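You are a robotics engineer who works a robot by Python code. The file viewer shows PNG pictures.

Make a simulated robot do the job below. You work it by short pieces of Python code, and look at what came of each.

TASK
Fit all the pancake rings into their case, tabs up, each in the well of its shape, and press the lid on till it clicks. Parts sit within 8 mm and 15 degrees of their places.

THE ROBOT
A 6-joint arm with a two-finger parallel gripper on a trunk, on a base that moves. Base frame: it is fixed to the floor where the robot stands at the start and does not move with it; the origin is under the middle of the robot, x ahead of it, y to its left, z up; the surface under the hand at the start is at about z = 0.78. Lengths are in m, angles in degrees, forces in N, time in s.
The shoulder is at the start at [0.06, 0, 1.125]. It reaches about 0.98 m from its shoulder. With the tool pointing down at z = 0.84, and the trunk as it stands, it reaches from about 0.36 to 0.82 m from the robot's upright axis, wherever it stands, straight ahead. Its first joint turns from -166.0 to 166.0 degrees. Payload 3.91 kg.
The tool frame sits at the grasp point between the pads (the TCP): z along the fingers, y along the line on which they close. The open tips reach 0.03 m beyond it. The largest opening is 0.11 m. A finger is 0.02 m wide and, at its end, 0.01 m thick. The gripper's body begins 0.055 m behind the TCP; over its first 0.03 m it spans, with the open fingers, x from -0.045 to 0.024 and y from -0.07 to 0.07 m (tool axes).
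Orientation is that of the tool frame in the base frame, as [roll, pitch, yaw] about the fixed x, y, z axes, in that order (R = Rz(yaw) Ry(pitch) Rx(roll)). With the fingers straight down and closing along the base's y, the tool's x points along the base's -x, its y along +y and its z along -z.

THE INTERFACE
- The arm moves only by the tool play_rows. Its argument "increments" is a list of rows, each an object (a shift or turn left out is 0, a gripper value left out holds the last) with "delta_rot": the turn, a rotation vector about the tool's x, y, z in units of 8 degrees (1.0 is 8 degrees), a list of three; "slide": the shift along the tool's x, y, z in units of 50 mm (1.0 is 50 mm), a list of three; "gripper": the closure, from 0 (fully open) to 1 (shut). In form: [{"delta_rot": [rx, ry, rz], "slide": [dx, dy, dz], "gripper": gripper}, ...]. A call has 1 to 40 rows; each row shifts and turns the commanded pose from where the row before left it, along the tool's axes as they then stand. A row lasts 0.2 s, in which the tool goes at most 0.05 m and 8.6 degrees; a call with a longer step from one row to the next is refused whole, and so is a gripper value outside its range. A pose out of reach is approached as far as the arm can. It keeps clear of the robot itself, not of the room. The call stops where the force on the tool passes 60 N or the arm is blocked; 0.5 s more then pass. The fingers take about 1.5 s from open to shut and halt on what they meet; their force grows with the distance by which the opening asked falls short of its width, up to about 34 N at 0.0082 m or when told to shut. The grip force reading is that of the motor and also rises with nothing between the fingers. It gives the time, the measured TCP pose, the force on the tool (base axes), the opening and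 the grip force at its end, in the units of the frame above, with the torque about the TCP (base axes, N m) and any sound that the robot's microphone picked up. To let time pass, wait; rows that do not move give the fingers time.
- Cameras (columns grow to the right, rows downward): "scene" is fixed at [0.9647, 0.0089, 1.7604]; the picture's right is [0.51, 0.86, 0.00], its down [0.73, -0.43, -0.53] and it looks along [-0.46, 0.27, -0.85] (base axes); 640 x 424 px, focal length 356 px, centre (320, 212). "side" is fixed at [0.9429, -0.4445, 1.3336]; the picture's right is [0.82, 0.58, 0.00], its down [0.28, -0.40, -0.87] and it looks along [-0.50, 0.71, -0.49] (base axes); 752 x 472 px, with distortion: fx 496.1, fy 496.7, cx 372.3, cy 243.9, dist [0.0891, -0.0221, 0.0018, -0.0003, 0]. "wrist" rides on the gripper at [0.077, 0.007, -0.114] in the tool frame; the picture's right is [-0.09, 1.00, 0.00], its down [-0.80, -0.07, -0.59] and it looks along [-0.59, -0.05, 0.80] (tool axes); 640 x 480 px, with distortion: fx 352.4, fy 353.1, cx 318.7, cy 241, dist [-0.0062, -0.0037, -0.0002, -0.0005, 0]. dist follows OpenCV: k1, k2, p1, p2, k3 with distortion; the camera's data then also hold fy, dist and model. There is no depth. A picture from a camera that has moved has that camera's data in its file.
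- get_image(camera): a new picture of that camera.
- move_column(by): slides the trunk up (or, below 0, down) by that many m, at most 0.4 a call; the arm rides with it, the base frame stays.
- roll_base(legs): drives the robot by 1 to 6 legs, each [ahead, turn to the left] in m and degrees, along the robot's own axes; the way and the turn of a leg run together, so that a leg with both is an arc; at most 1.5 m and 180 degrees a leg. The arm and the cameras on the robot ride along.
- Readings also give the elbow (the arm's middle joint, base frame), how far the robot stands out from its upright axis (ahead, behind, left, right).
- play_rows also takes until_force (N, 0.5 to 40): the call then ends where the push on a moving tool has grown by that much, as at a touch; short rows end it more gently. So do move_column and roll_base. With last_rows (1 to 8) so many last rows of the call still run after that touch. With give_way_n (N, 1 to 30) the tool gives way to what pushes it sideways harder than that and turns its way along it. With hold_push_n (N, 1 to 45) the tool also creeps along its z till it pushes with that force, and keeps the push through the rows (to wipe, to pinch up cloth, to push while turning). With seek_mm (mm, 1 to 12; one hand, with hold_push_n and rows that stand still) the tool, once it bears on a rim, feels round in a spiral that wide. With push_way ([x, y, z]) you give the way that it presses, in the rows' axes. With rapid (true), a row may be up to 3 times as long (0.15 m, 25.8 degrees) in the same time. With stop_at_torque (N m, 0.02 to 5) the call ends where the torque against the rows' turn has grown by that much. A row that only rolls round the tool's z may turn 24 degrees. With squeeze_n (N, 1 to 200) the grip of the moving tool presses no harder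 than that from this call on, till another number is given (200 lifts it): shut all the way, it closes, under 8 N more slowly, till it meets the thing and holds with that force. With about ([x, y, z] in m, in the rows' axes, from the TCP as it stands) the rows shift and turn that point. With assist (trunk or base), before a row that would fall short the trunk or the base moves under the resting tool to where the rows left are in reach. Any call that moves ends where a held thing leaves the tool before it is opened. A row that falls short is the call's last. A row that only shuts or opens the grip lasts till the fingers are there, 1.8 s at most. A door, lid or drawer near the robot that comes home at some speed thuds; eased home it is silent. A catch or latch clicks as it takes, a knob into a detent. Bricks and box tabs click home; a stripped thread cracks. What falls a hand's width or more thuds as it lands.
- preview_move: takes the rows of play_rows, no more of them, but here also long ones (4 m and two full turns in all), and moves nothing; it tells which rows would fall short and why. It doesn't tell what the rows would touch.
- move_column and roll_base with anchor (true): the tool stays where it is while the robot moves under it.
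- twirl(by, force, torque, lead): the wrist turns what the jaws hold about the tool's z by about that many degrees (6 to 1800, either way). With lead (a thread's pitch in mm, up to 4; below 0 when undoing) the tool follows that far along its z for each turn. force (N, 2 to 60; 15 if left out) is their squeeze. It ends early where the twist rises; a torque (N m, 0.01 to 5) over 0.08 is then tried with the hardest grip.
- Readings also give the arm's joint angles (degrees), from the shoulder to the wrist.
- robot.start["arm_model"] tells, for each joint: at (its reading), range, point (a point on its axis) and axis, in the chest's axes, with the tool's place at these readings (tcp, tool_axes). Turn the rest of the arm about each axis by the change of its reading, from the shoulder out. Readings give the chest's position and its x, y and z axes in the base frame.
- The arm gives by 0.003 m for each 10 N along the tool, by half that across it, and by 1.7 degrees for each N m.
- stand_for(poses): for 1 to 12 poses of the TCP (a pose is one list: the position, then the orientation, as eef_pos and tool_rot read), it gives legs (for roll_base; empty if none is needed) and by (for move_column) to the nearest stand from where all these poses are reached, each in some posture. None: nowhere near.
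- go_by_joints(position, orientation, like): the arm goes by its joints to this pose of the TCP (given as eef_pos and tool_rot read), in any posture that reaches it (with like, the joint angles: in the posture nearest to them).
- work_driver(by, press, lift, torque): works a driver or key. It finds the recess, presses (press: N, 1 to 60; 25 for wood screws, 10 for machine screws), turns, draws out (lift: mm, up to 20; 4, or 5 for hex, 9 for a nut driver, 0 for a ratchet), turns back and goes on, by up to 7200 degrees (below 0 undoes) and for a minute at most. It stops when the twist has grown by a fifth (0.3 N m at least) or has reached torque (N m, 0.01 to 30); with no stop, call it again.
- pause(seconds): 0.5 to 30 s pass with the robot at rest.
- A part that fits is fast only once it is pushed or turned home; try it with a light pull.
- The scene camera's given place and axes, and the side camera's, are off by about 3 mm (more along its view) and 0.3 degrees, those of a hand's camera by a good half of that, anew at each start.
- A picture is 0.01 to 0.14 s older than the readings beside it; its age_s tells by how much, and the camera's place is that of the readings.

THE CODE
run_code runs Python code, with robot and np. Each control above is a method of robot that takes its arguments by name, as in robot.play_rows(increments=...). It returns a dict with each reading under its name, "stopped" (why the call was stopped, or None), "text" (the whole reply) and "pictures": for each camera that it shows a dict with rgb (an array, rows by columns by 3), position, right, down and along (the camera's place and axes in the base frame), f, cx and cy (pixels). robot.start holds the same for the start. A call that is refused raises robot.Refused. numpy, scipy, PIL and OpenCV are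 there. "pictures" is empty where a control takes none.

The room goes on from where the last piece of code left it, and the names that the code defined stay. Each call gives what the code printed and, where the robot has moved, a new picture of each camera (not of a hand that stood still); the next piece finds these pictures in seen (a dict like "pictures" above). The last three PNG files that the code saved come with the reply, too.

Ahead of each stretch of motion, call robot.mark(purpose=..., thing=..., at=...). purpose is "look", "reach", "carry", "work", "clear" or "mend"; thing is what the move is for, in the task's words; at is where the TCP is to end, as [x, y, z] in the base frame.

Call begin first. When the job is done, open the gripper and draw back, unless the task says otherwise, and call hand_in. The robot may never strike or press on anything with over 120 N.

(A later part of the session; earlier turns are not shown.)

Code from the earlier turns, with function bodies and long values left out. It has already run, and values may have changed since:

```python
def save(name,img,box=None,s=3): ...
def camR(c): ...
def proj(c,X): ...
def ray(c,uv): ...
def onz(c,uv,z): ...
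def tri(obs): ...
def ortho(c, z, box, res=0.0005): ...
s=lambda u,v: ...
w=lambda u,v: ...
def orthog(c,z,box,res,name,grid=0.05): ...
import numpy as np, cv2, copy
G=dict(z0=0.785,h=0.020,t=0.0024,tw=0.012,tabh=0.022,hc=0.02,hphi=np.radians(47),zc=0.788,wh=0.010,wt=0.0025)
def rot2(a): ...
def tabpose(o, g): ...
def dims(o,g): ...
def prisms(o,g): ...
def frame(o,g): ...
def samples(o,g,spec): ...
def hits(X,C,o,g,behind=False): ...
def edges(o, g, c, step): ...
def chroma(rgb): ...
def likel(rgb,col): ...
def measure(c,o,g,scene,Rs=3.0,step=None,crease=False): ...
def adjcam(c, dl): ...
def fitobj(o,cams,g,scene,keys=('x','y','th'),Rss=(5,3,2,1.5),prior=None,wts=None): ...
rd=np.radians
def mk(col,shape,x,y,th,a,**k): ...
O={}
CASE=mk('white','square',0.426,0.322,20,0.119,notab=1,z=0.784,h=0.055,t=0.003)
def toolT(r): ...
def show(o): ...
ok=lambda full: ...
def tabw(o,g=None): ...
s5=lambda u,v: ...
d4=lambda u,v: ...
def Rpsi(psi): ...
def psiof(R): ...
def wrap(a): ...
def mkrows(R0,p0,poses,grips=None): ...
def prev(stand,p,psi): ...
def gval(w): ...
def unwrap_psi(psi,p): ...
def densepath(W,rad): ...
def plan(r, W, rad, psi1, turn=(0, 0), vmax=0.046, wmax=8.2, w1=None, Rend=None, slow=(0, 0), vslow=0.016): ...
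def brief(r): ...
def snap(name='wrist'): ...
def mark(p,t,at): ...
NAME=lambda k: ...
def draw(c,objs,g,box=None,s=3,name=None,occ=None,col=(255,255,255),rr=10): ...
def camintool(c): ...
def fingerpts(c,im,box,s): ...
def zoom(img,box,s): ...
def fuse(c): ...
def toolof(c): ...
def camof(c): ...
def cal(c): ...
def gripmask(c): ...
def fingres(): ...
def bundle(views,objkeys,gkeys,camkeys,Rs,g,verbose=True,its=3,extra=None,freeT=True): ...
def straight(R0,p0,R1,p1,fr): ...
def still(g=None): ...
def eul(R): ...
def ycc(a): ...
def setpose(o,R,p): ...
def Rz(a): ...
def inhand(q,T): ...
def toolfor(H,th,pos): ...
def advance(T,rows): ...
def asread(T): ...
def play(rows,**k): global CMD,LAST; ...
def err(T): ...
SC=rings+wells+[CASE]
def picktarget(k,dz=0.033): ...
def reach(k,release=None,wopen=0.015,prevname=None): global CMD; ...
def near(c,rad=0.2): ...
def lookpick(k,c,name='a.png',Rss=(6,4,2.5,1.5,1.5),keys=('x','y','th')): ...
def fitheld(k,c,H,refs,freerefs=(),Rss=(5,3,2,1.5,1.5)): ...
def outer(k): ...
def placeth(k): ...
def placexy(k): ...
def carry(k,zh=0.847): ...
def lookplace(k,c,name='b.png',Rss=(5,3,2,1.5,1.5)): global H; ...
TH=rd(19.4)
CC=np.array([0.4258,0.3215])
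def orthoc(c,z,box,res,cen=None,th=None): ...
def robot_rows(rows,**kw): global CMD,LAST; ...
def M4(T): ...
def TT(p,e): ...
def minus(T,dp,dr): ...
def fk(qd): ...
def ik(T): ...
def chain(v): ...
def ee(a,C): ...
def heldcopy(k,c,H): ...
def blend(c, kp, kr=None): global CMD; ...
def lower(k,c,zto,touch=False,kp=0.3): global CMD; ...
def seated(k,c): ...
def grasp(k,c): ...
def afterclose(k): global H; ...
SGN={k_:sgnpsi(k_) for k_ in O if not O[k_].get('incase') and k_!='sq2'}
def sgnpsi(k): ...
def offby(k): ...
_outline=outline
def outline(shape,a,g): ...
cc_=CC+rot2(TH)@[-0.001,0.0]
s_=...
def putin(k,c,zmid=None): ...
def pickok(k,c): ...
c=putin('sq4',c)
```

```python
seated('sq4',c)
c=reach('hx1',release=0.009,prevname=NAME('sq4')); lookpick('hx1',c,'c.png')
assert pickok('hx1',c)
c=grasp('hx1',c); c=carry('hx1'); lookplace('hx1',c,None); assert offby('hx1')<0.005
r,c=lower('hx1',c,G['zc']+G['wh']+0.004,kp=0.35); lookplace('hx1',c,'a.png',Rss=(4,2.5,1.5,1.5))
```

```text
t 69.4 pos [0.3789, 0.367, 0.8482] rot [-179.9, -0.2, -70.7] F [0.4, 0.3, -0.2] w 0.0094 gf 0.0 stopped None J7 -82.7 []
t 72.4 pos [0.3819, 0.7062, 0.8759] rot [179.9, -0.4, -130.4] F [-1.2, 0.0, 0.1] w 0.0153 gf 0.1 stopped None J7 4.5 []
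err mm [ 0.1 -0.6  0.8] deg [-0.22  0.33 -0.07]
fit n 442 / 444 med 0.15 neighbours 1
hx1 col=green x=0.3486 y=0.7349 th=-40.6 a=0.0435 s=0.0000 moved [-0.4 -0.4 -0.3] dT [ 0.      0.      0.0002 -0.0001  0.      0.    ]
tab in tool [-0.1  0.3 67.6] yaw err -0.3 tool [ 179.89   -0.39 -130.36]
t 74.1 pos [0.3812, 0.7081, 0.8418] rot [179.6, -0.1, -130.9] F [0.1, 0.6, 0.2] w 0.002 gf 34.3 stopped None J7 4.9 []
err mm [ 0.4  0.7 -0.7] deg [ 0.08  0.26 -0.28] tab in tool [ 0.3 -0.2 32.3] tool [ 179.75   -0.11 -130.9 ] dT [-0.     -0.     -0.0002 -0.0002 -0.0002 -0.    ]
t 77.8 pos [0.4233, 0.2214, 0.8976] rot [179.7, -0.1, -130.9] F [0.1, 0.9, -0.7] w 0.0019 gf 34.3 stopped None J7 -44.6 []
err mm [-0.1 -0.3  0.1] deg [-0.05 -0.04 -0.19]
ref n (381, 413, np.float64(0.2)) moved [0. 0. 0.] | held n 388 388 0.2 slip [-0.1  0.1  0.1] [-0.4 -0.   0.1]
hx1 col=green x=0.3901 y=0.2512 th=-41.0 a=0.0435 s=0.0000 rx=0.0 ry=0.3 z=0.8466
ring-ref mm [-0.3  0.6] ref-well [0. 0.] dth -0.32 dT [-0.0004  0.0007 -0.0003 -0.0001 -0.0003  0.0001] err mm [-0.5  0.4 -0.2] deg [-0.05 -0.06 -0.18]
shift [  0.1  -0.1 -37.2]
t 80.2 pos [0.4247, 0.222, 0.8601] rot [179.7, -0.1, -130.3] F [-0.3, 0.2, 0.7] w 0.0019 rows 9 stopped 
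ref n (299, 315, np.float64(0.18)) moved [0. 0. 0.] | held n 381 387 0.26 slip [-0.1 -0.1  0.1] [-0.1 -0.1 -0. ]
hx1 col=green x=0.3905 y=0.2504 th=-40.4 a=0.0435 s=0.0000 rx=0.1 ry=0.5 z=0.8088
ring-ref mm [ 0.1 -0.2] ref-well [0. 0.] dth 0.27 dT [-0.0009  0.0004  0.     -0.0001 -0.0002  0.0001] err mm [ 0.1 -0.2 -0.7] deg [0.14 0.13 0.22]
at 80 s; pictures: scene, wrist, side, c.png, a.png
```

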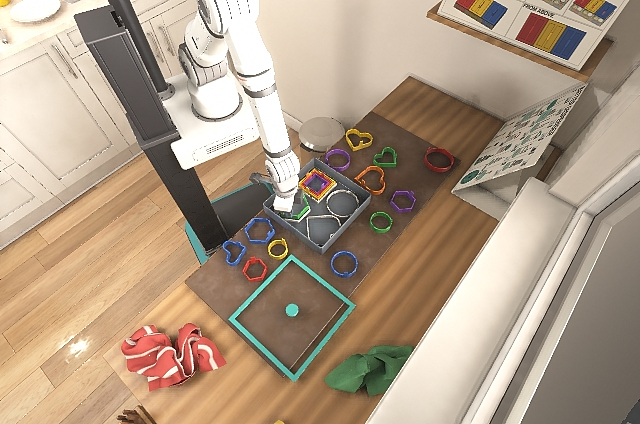

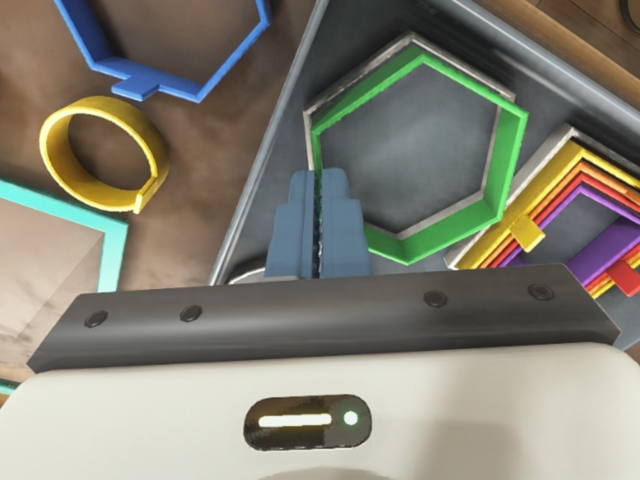

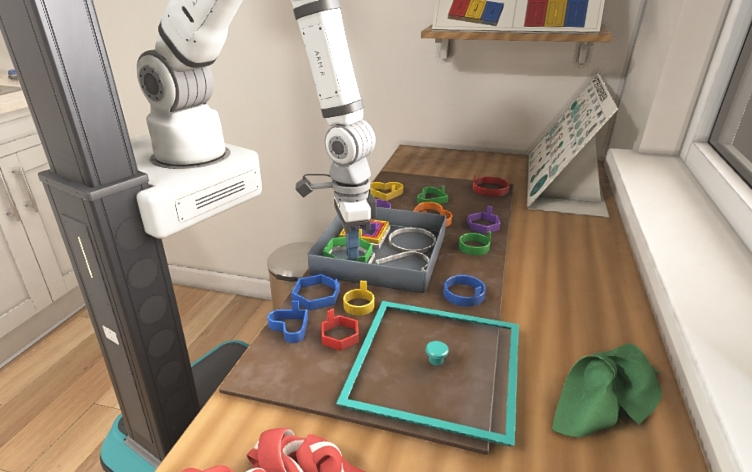

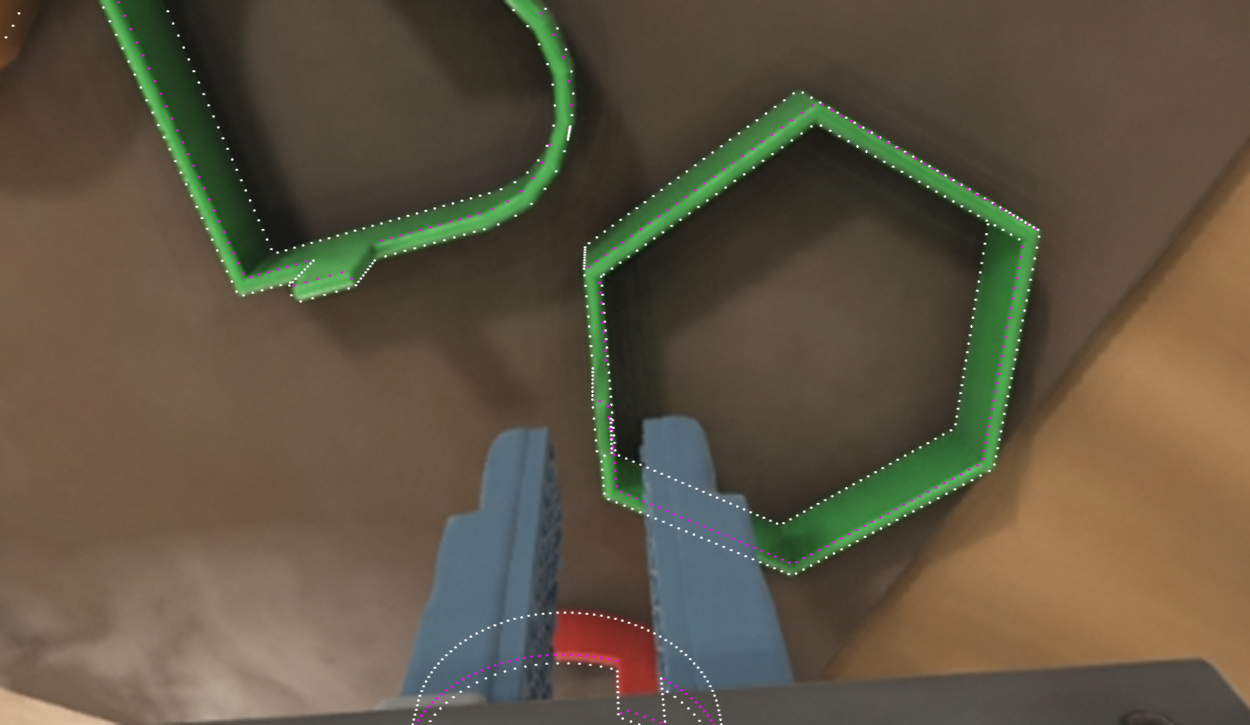

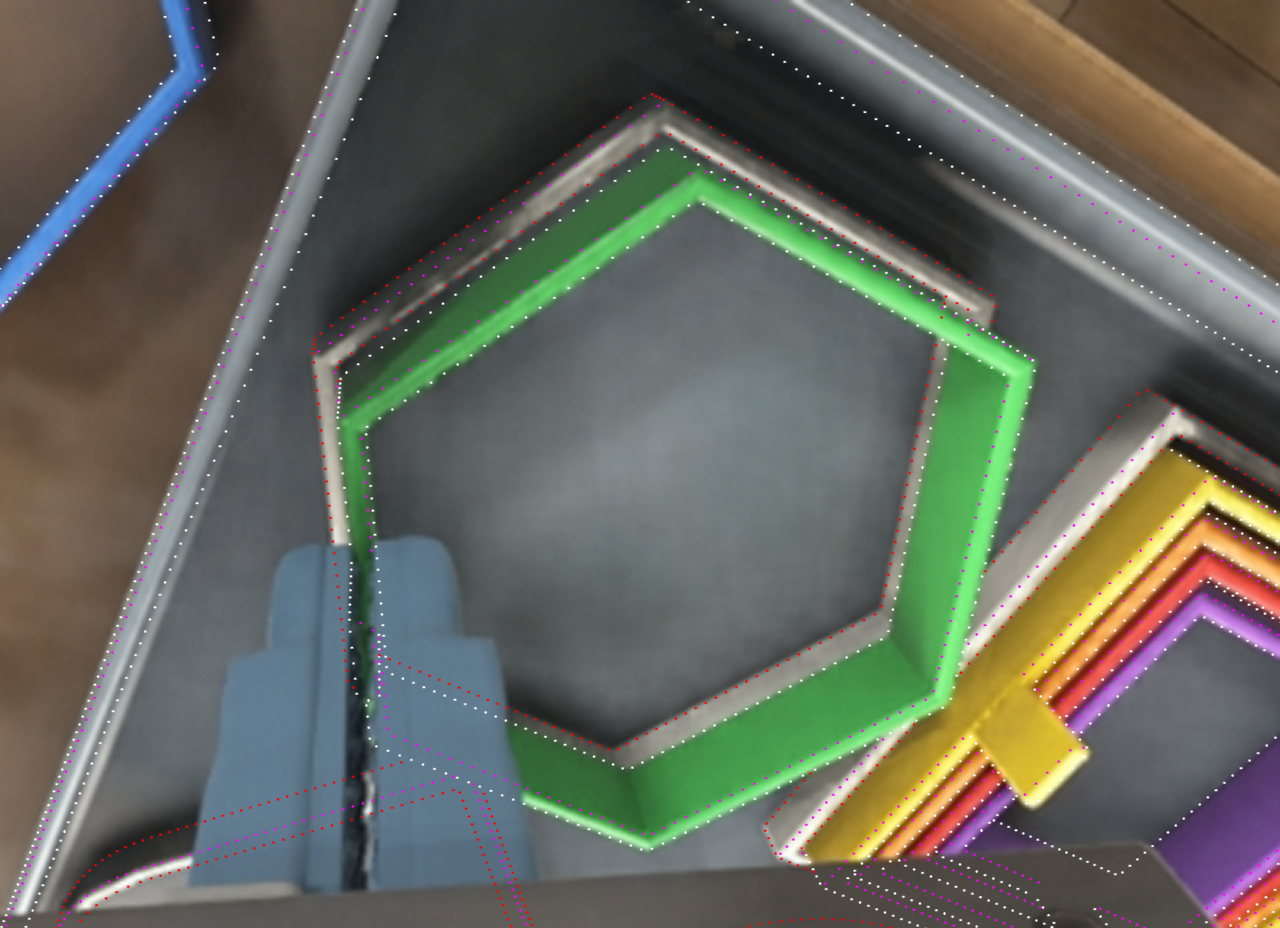

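```python
r,c=lower('hx1',c,G['zc'],touch=True,kp=0.65); lookplace('hx1',c,None,Rss=(3,2,1.5))
seated('hx1',c)
SGN['hx2']=rd(-90)
c=reach('hx2',release=0.009,prevname=NAME('hx1')); lookpick('hx2',c,'c.png')
assert pickok('hx2',c)
c=grasp('hx2',c); c=carry('hx2'); c=putin('hx2',c)
```

```text
shift [ -0.3   0.1 -12.9]
t 82.0 pos [0.4248, 0.2236, 0.847] rot [179.8, -0.1, -130.3] F [0.5, -0.2, 0.2] w 0.0019 rows 6 stopped stopped in row 6: the force on the tool 
ref n (198, 217, np.float64(0.29)) moved [0. 0. 0.] | held n 338 340 0.21 slip [-0.   0.2  0.1] [-0.  0.  0.]
hx1 col=green x=0.3909 y=0.2510 th=-40.5 a=0.0435 s=0.0000 rx=0.1 ry=0.5 z=0.7958
ring-ref mm [0.5 0.4] ref-well [0. 0.] dth 0.23 dT [-0.0006 -0.0002  0.0001 -0.0001  0.      0.0004] err mm [0.8 0.4 0.1] deg [0.04 0.1  0.27]
t 82.7 pos [0.4248, 0.2235, 0.8468] rot [179.8, -0.1, -130.3] F [-0.2, 0.5, -0.4] w 0.0095 gf 0.0 stopped None J7 -45.1 []
t 85.7 pos [0.4489, 0.1378, 0.8755] rot [-179.9, -0.2, -63.5] F [0.4, 1.0, 0.3] w 0.0153 gf 0.0 stopped None J7 -122.0 []
err mm [ 1.1 -0.2  0.3] deg [-0.1  -0.22  0.07]
fit n 388 / 388 med 0.18 neighbours 1
hx2 col=blue x=0.4143 y=0.1226 th=26.4 a=0.0385 s=0.0000 moved [1.  0.7 0.1] dT [-0.      0.      0.0003 -0.0001  0.0001 -0.    ]
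tab in tool [-1.1 -0.2 67.1] yaw err 0.0 tool [-179.86   -0.2   -63.57]
t 87.6 pos [0.4495, 0.1398, 0.8429] rot [179.9, -0.1, -63.7] F [-0.2, -1.1, -0.9] w 0.0016 gf 33.9 stopped None J7 -122.0 []
err mm [1.  0.3 1. ] deg [-0.07  0.03 -0.12] tab in tool [-1.  -0.3 34. ] tool [179.95  -0.05 -63.68] dT [ 0.     -0.      0.0002  0.0001 -0.      0.    ]
t 89.5 pos [0.4285, 0.2633, 0.8991] rot [179.8, -0.3, -70.3] F [0.2, 0.3, -1.3] w 0.0016 gf 34.0 stopped None J7 -98.6 []
err mm [ 1.   1.1 -1. ] deg [-0.21  0.01  0.09]
ref n (324, 346, np.float64(0.3)) moved [-0.2 -0.4  0.1] | held n 343 343 0.18 slip [0.  0.1 0.2] [-0.3  0.   0. ]
hx2 col=blue x=0.3911 y=0.2520 th=19.6 a=0.0385 s=0.0000 rx=-0.2 ry=0.4 z=0.8459
ring-ref mm [0.3 1.4] ref-well [0.3 0. ] dth -0.08 dT [-0.0007  0.0003 -0.      0.0003  0.0004 -0.0002] err mm [ 0.4  1.4 -1. ] deg [-0.2   0.03  0.08]
shift [ -0.3  -0.6 -27.5]
t 91.3 pos [0.4262, 0.2622, 0.8735] rot [179.8, -0.3, -70.3] F [0.4, 0.2, 0.6] w 0.0016 rows 7 stopped 
ref n (259, 279, np.float64(0.33)) moved [0. 0. 0.] | held n 332 332 0.14 slip [ 0. -0. -0.] [-0.2 -0.  -0.1]
hx2 col=blue x=0.3891 y=0.2494 th=19.7 a=0.0385 s=0.0000 rx=-0.2 ry=0.6 z=0.8202
ring-ref mm [-1.6 -1.2] ref-well [0.3 0. ] dth 0.06 dT [-0.0004 -0.0008  0.     -0.0001  0.0002  0.0003] err mm [-1.4 -1.   1.2] deg [-0.22  0.15 -0.04]
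shift [  1.    0.6 -23.7]
t 93.5 pos [0.4278, 0.2609, 0.8494] rot [179.8, -0.3, -70.3] F [-0.8, -0.5, 1.8] w 0.0016 rows 8 stopped stopped in row 8: the force on the tool 
ref n (239, 260, np.float64(0.25)) moved [0. 0. 0.] | held n 233 233 0.23 slip [-0.1 -0.   0.1] [-0.   0.   0.1]
hx2 col=blue x=0.3909 y=0.2496 th=19.6 a=0.0385 s=0.0000 rx=-0.2 ry=0.6 z=0.7962
ring-ref mm [ 0.1 -1. ] ref-well [0.3 0. ] dth -0.04 dT [-0.001   0.     -0.0005 -0.      0.0003  0.0003] err mm [ 0.4 -0.9 -0.5] deg [-0.14  0.14  0.06]
at 94 s; pictures: scene, wrist, side, c.png, a.png, b.png
```

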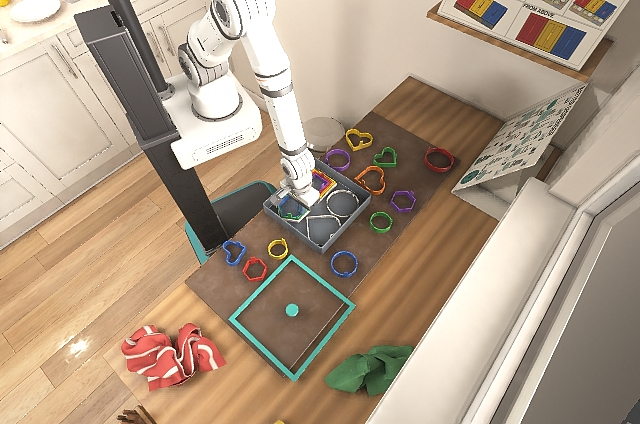

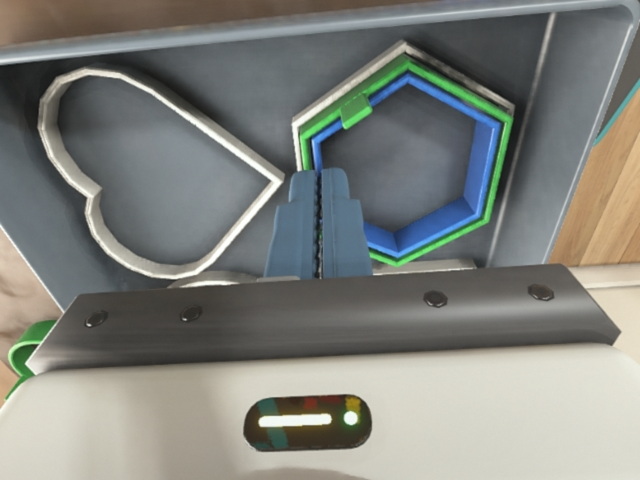

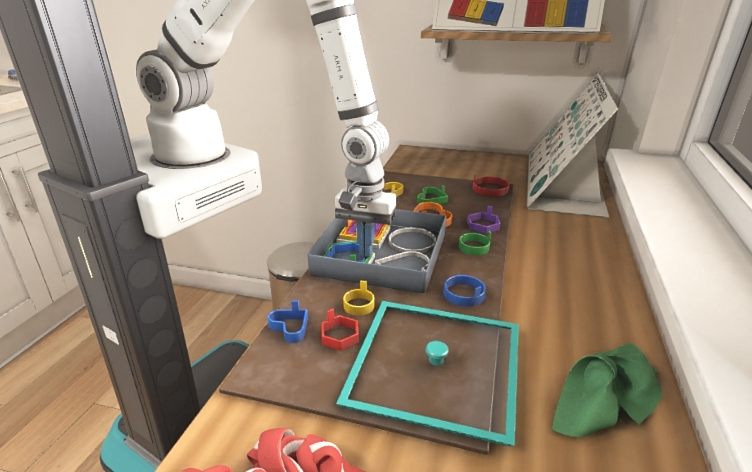

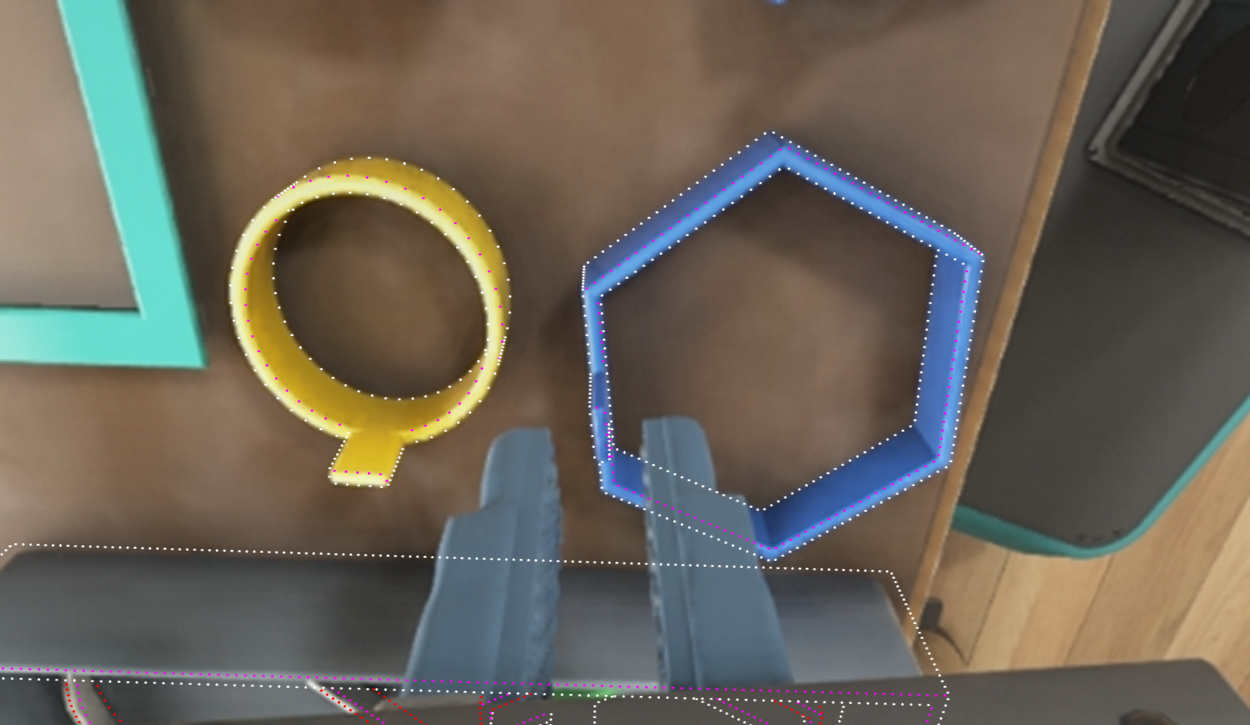

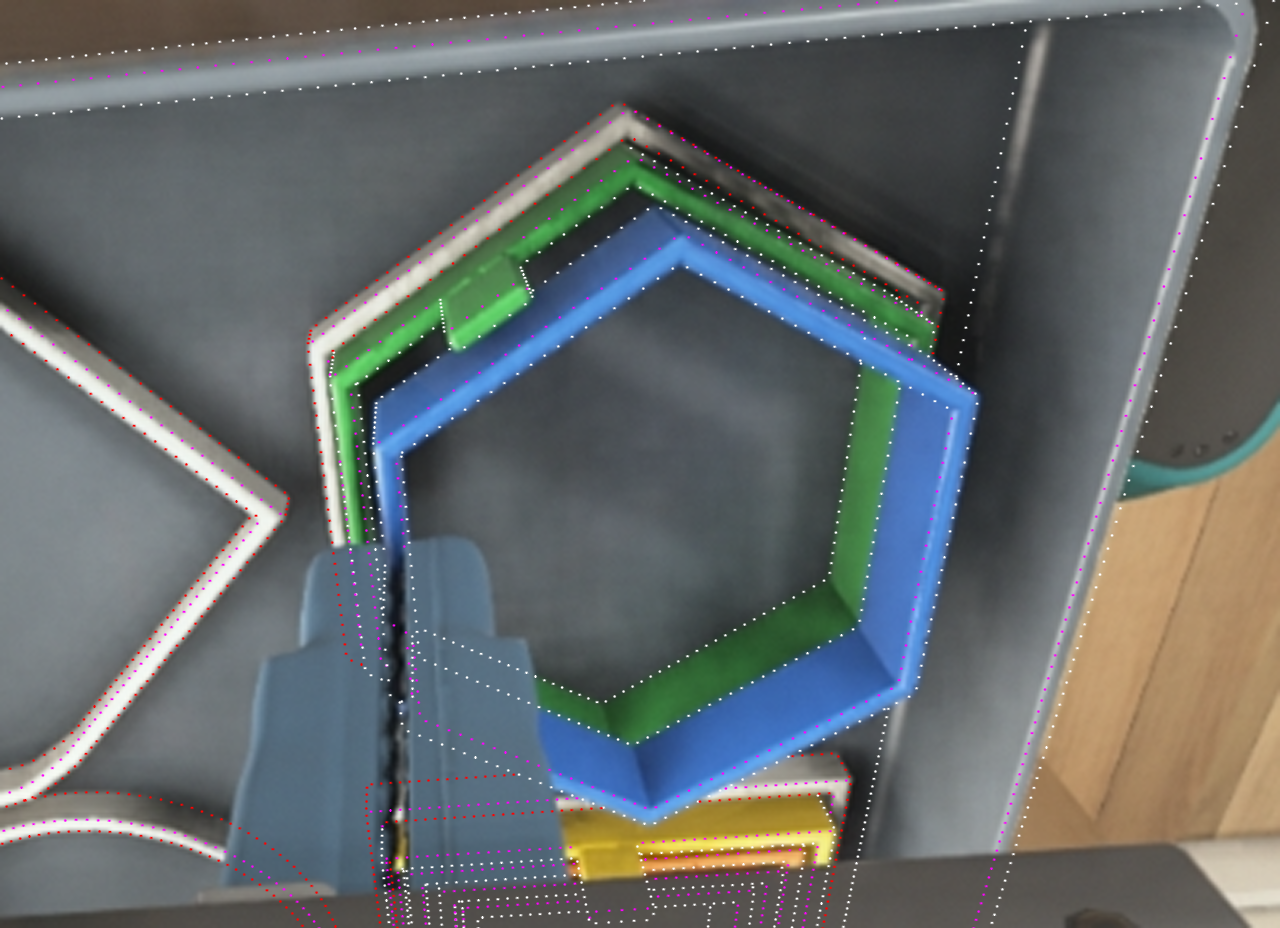

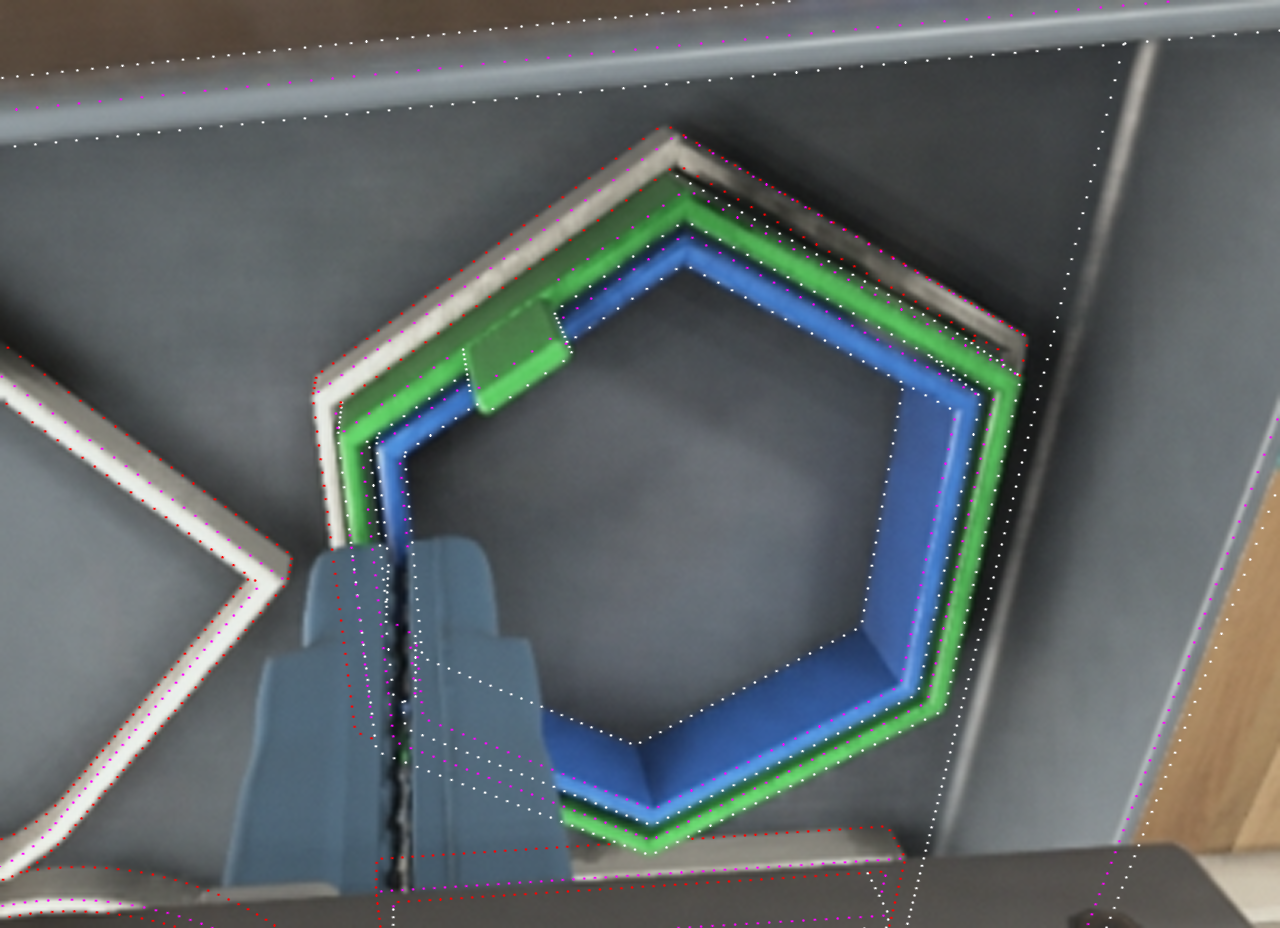

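```python
def cycle(prevk,k,c):
    seated(prevk,c)
    c=reach(k,release=0.009,prevname=NAME(prevk)); lookpick(k,c,'c.png')
    assert pickok(k,c)
    c=grasp(k,c); c=carry(k); return putin(k,c)
c=cycle('hx2','hx3',c)
```

```text
t 94.1 pos [0.4277, 0.2605, 0.8492] rot [-179.9, 0.0, -70.4] F [-0.5, -0.1, 0.3] w 0.0096 gf 0.1 stopped None J7 -100.3 []
t 98.2 pos [0.5493, 0.6008, 0.8754] rot [180.0, 0.1, -177.2] F [0.1, -0.5, -0.5] w 0.0152 gf 0.1 stopped None J7 34.9 []
err mm [ 0.1  0.3 -0.5] deg [ 0.01 -0.17  0.  ]
fit n 304 / 333 med 0.18 neighbours 1
hx3 col=purple x=0.5505 y=0.5676 th=93.5 a=0.0335 s=0.0000 moved [-0.3  0.8  0.7] dT [ 0.      0.      0.0003 -0.0001  0.0002  0.    ]
tab in tool [ 0.9  0.5 66.3] yaw err 0.7 tool [-179.99    0.16 -177.23]
t 100.2 pos [0.5492, 0.6015, 0.8425] rot [-179.9, 0.2, -176.7] F [0.2, 0.3, -0.2] w 0.0013 gf 33.6 stopped None J7 34.4 []
err mm [ 0.8 -0.5  0.3] deg [-0.08 -0.22 -0.23] tab in tool [ 0.6  0.2 33.3] tool [-179.91    0.21 -176.75] dT [ 0.     -0.      0.0001 -0.      0.      0.    ]
t 103.1 pos [0.3976, 0.2818, 0.8969] rot [-180.0, 0.2, 169.5] F [-0.1, 0.0, 0.3] w 0.0013 gf 33.8 stopped None J7 24.8 []
err mm [ 0.  -1.2 -1.9] deg [ 0.01 -0.02 -0.1 ]
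ref n (269, 276, np.float64(0.23)) moved [ 0.3 -0.   0.3] | held n 266 267 0.17 slip [ 0.1 -0.   0. ] [0.1 0.  0.2]
hx3 col=purple x=0.3909 y=0.2489 th=79.2 a=0.0335 s=0.0000 rx=0.0 ry=0.1 z=0.8455
ring-ref mm [-0.2 -0.7] ref-well [ 0.7 -0.9] dth -0.68 dT [ 0.0003  0.0002  0.0004 -0.0002 -0.0003 -0.0014] err mm [ 0.3 -1.  -1.5] deg [ 0.01 -0.04 -0.18]
shift [ -0.1   0.3 -27.6]
t 105.0 pos [0.3976, 0.2823, 0.8694] rot [-179.9, 0.3, 169.9] F [0.0, -0.6, -0.2] w 0.0013 rows 7 stopped 
ref n (195, 218, np.float64(0.39)) moved [0. 0. 0.] | held n 252 267 0.18 slip [-0.1 -0.   0.1] [ 0.   0.  -0.1]
hx3 col=purple x=0.3906 y=0.2495 th=79.8 a=0.0335 s=0.0000 rx=-0.0 ry=0.1 z=0.8180
ring-ref mm [-0.6 -0.1] ref-well [ 0.7 -0.9] dth -0.12 dT [-0.0002  0.0001  0.0004  0.0003 -0.      0.0001] err mm [-0.4 -0.3 -0.8] deg [-0.07 -0.02 -0.17]
shift [  0.2   0.2 -22.2]
t 107.2 pos [0.3979, 0.2837, 0.8488] rot [-179.9, 0.2, 169.9] F [0.2, -0.1, 0.7] w 0.0013 rows 8 stopped stopped in row 8: the force on the tool 
ref n (194, 204, np.float64(0.19)) moved [0. 0. 0.] | held n 200 224 0.3 slip [ 0.   0.1 -0.1] [-0.1 -0.  -0. ]
hx3 col=purple x=0.3913 y=0.2509 th=79.8 a=0.0335 s=0.0000 rx=0.0 ry=0.0 z=0.7963
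ring-ref mm [0.1 1.3] ref-well [ 0.7 -0.9] dth -0.11 dT [ 0.0006 -0.0003 -0.0001  0.001  -0.0008 -0.0002] err mm [ 0.4  1.  -0.1] deg [-0.03  0.01 -0.13]
at 107 s; pictures: scene, wrist, side, c.png, a.png, b.png
```

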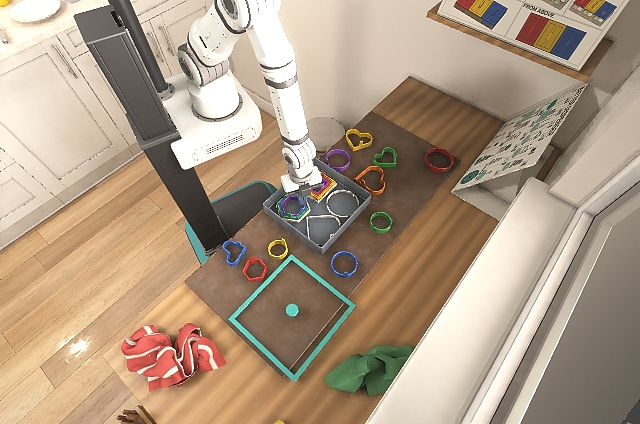

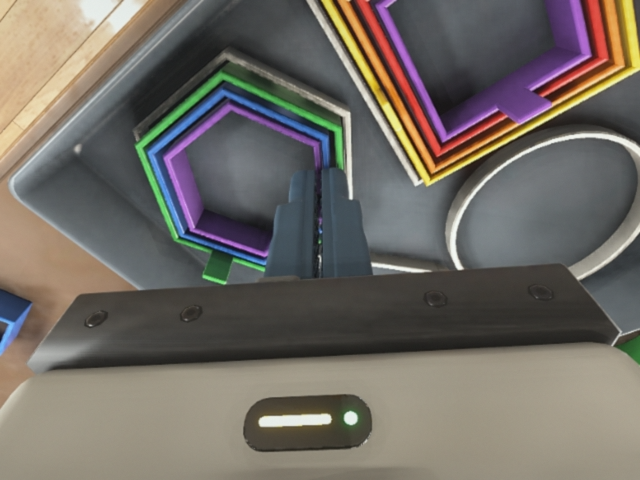

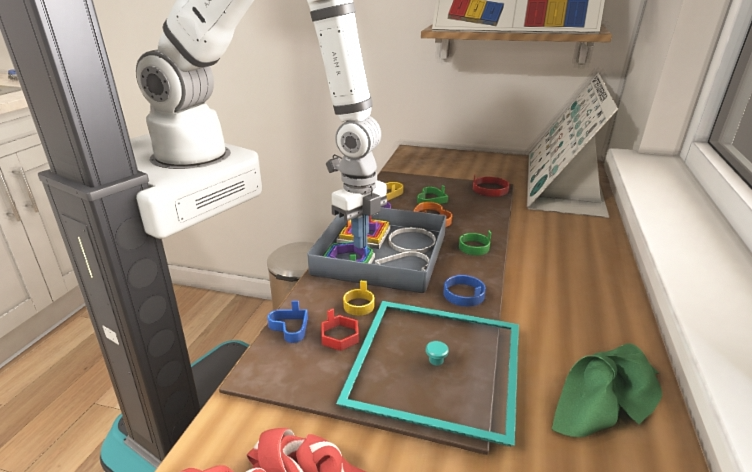

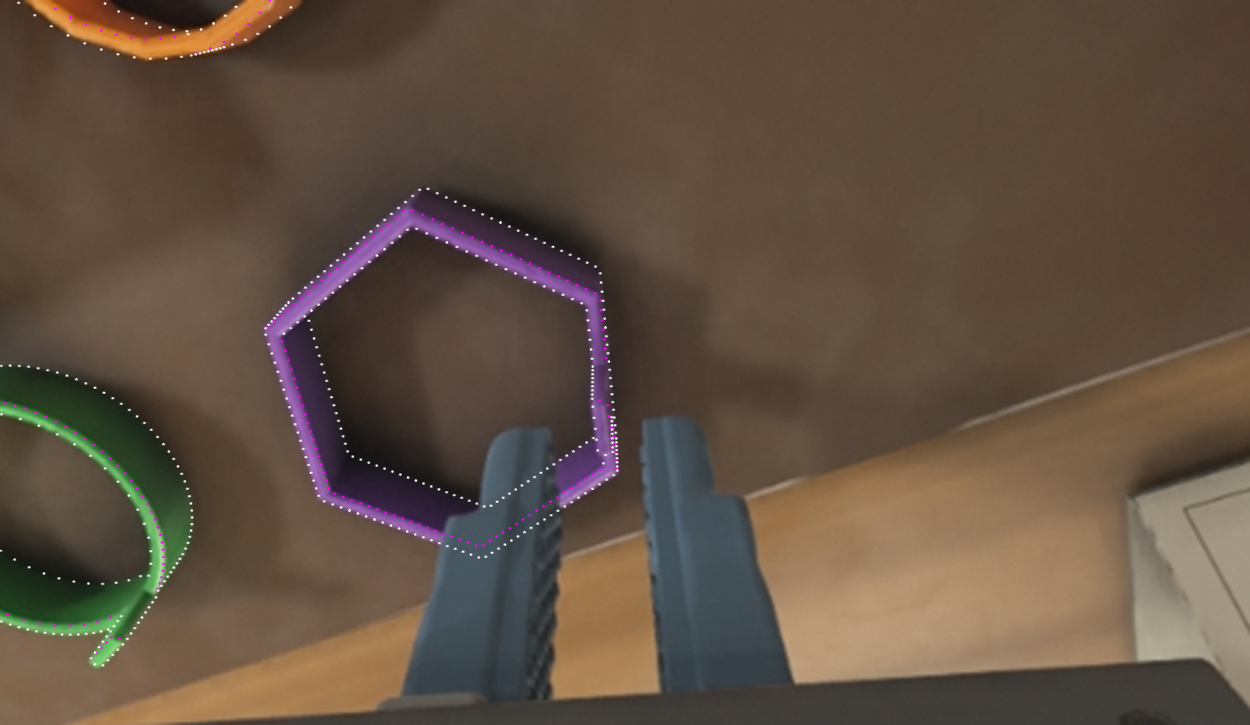

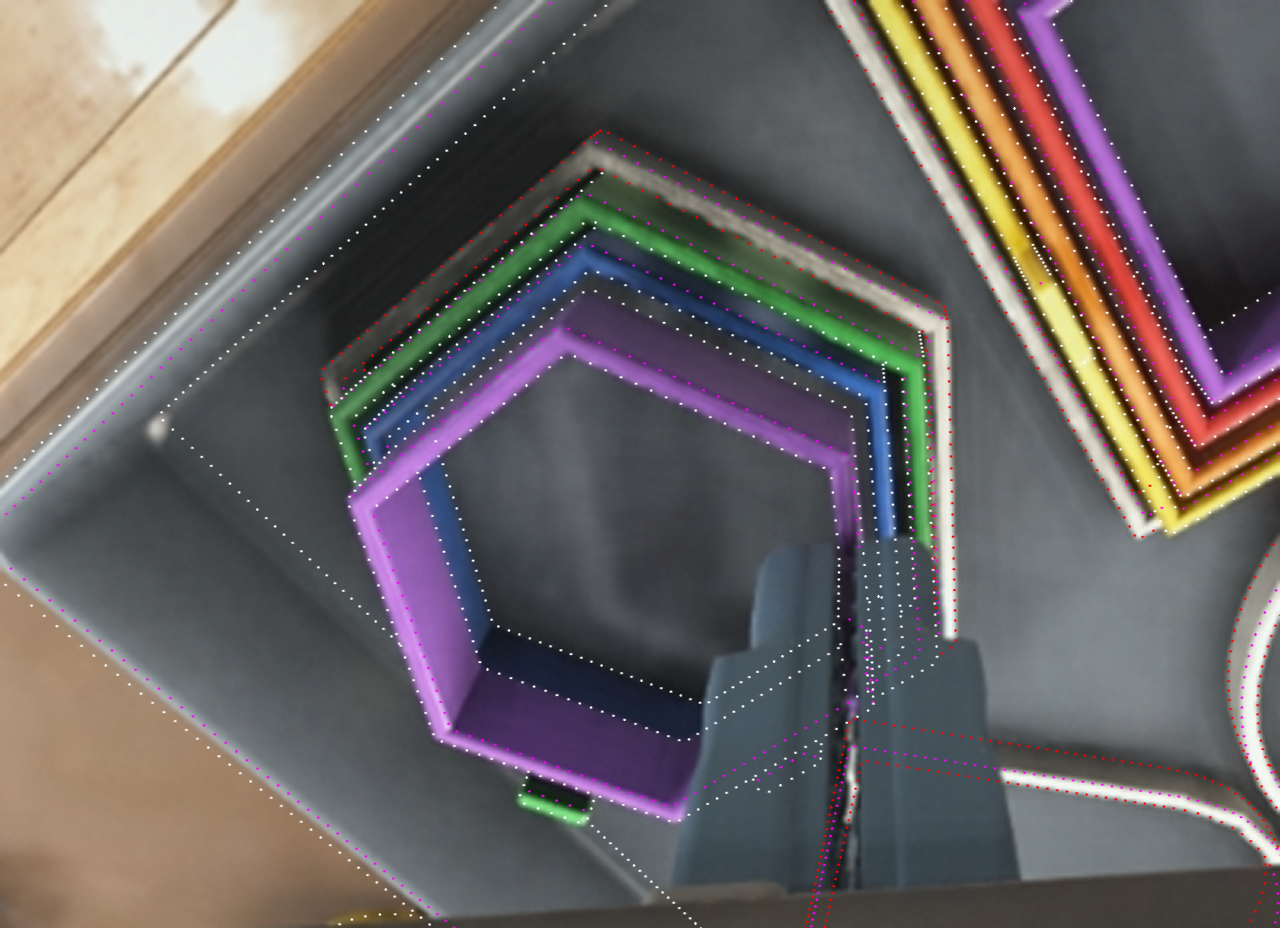

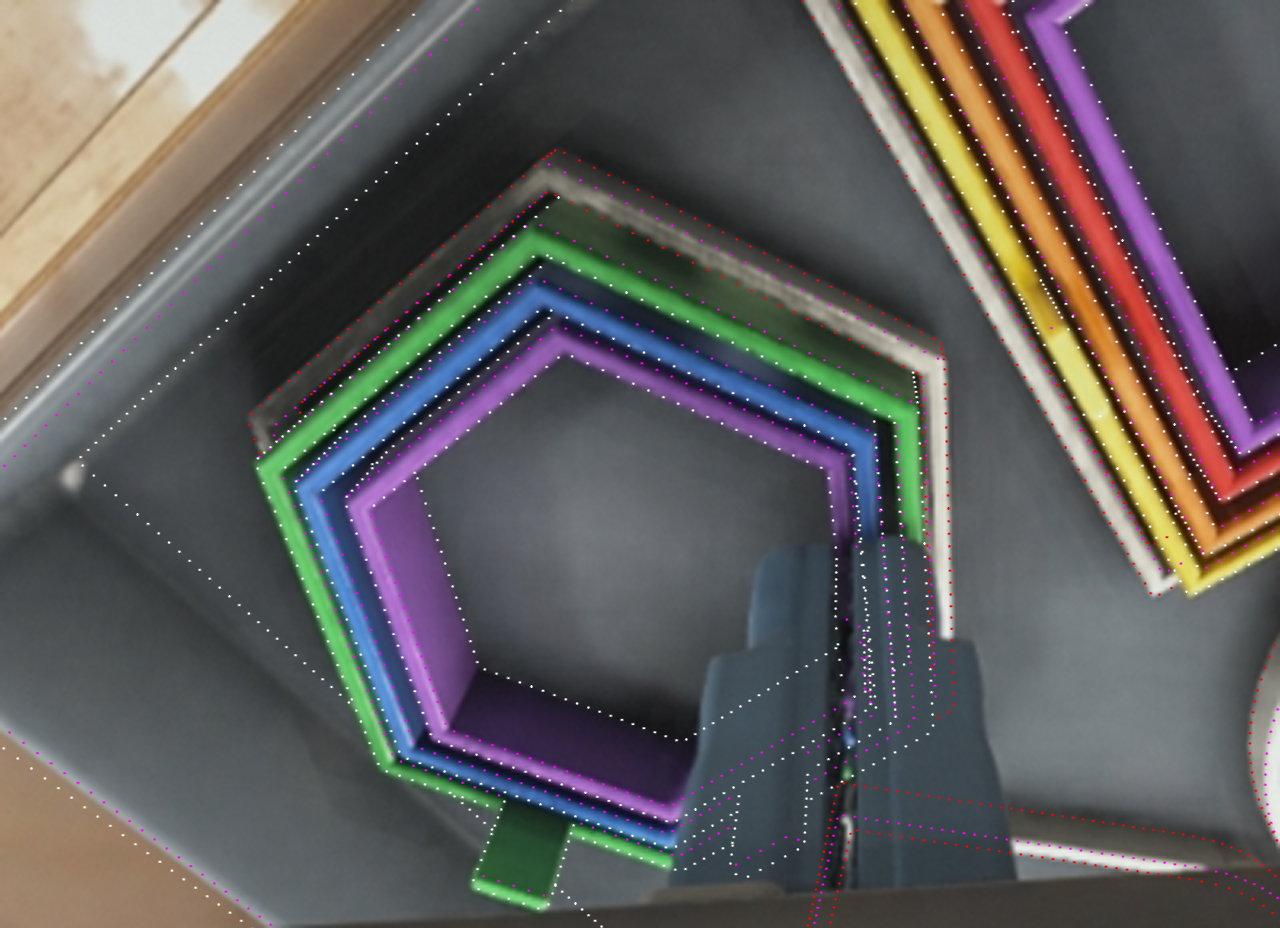

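```python
c=cycle('hx3','hx4',c)
```

```text
t 107.8 pos [0.3979, 0.2837, 0.8486] rot [-179.9, 0.2, 169.9] F [0.3, -0.5, 0.3] w 0.009 gf 0.1 stopped None J7 24.7 []
t 111.0 pos [0.4977, 0.0615, 0.8729] rot [179.9, 0.3, -109.7] F [0.0, 0.2, -0.6] w 0.0153 gf 0.1 stopped None J7 -85.6 []
err mm [ 1.9 -2.2 -3. ] deg [ 0.34 -0.06  0.23]
fit n 292 / 295 med 0.16 neighbours 1
hx4 col=red x=0.5247 y=0.0544 th=160.2 a=0.0285 s=0.0000 moved [ 1.1 -0.1  0.2] dT [-0.     -0.      0.0005 -0.0001 -0.      0.    ]
tab in tool [-1.2  1.3 64. ] yaw err -0.0 tool [ 179.95    0.34 -109.72]
t 112.9 pos [0.4987, 0.0633, 0.8424] rot [179.8, 0.1, -109.7] F [-1.1, 0.1, -0.3] w 0.0014 gf 33.8 stopped None J7 -84.8 []
err mm [ 0.6 -0.3  0.2] deg [0.15 0.06 0.06] tab in tool [-0.   0.1 33.2] tool [ 179.9     0.12 -109.7 ] dT [ 0.      0.      0.0001 -0.      0.0001  0.    ]
t 115.5 pos [0.369, 0.2711, 0.8968] rot [179.7, 0.2, -130.1] F [-0.3, 0.1, 0.0] w 0.0014 gf 33.9 stopped None J7 -38.3 []
err mm [-0.3  2.2 -1.7] deg [0.14 0.03 0.11]
ref n (171, 213, np.float64(0.2)) moved [0.1 0.  0.3] | held n 221 221 0.16 slip [0.1 0.1 0. ] [0.  0.  0.1]
hx4 col=red x=0.3906 y=0.2534 th=139.8 a=0.0285 s=0.0000 rx=-0.1 ry=-0.1 z=0.8453
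ring-ref mm [-0.8  2.5] ref-well [1.  0.4] dth -0.31 dT [-0.0001  0.0002  0.      0.0003 -0.0004  0.    ] err mm [-0.4  2.4 -1.6] deg [0.16 0.01 0.11]
shift [  0.2  -1.  -27.6]
t 117.4 pos [0.37, 0.2691, 0.8704] rot [179.7, 0.3, -129.6] F [1.1, 0.0, -1.4] w 0.0014 rows 7 stopped 
ref n (146, 185, np.float64(0.47)) moved [0. 0. 0.] | held n 221 221 0.14 slip [-0.1 -0.   0.1] [-0.1 -0.  -0.1]
hx4 col=red x=0.3917 y=0.2521 th=140.4 a=0.0285 s=0.0000 rx=-0.2 ry=-0.1 z=0.8189
ring-ref mm [0.3 1.1] ref-well [1.  0.4] dth 0.28 dT [-0.0002  0.0005  0.0002 -0.      0.0001  0.0003] err mm [0.5 1.  0.1] deg [ 0.13 -0.02  0.22]
shift [ -0.3  -0.7 -22.8]
t 119.6 pos [0.3699, 0.2672, 0.8486] rot [179.8, 0.3, -129.6] F [-0.6, 0.7, 0.3] w 0.0014 rows 8 stopped stopped in row 8: the force on the tool 
ref n (138, 170, np.float64(0.11)) moved [0. 0. 0.] | held n 141 146 0.11 slip [-0.1 -0.1  0. ] [ 0.1 -0.1 -0.2]
hx4 col=red x=0.3913 y=0.2500 th=140.6 a=0.0285 s=0.0000 rx=-0.4 ry=0.0 z=0.7962
ring-ref mm [-0.1 -1. ] ref-well [1.  0.4] dth 0.51 dT [-0.0008 -0.0002 -0.0003  0.0001 -0.     -0.0003] err mm [-0.  -1.1 -0.3] deg [ 0.14 -0.09  0.27]
at 120 s; pictures: scene, wrist, side, c.png, a.png, b.png
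```

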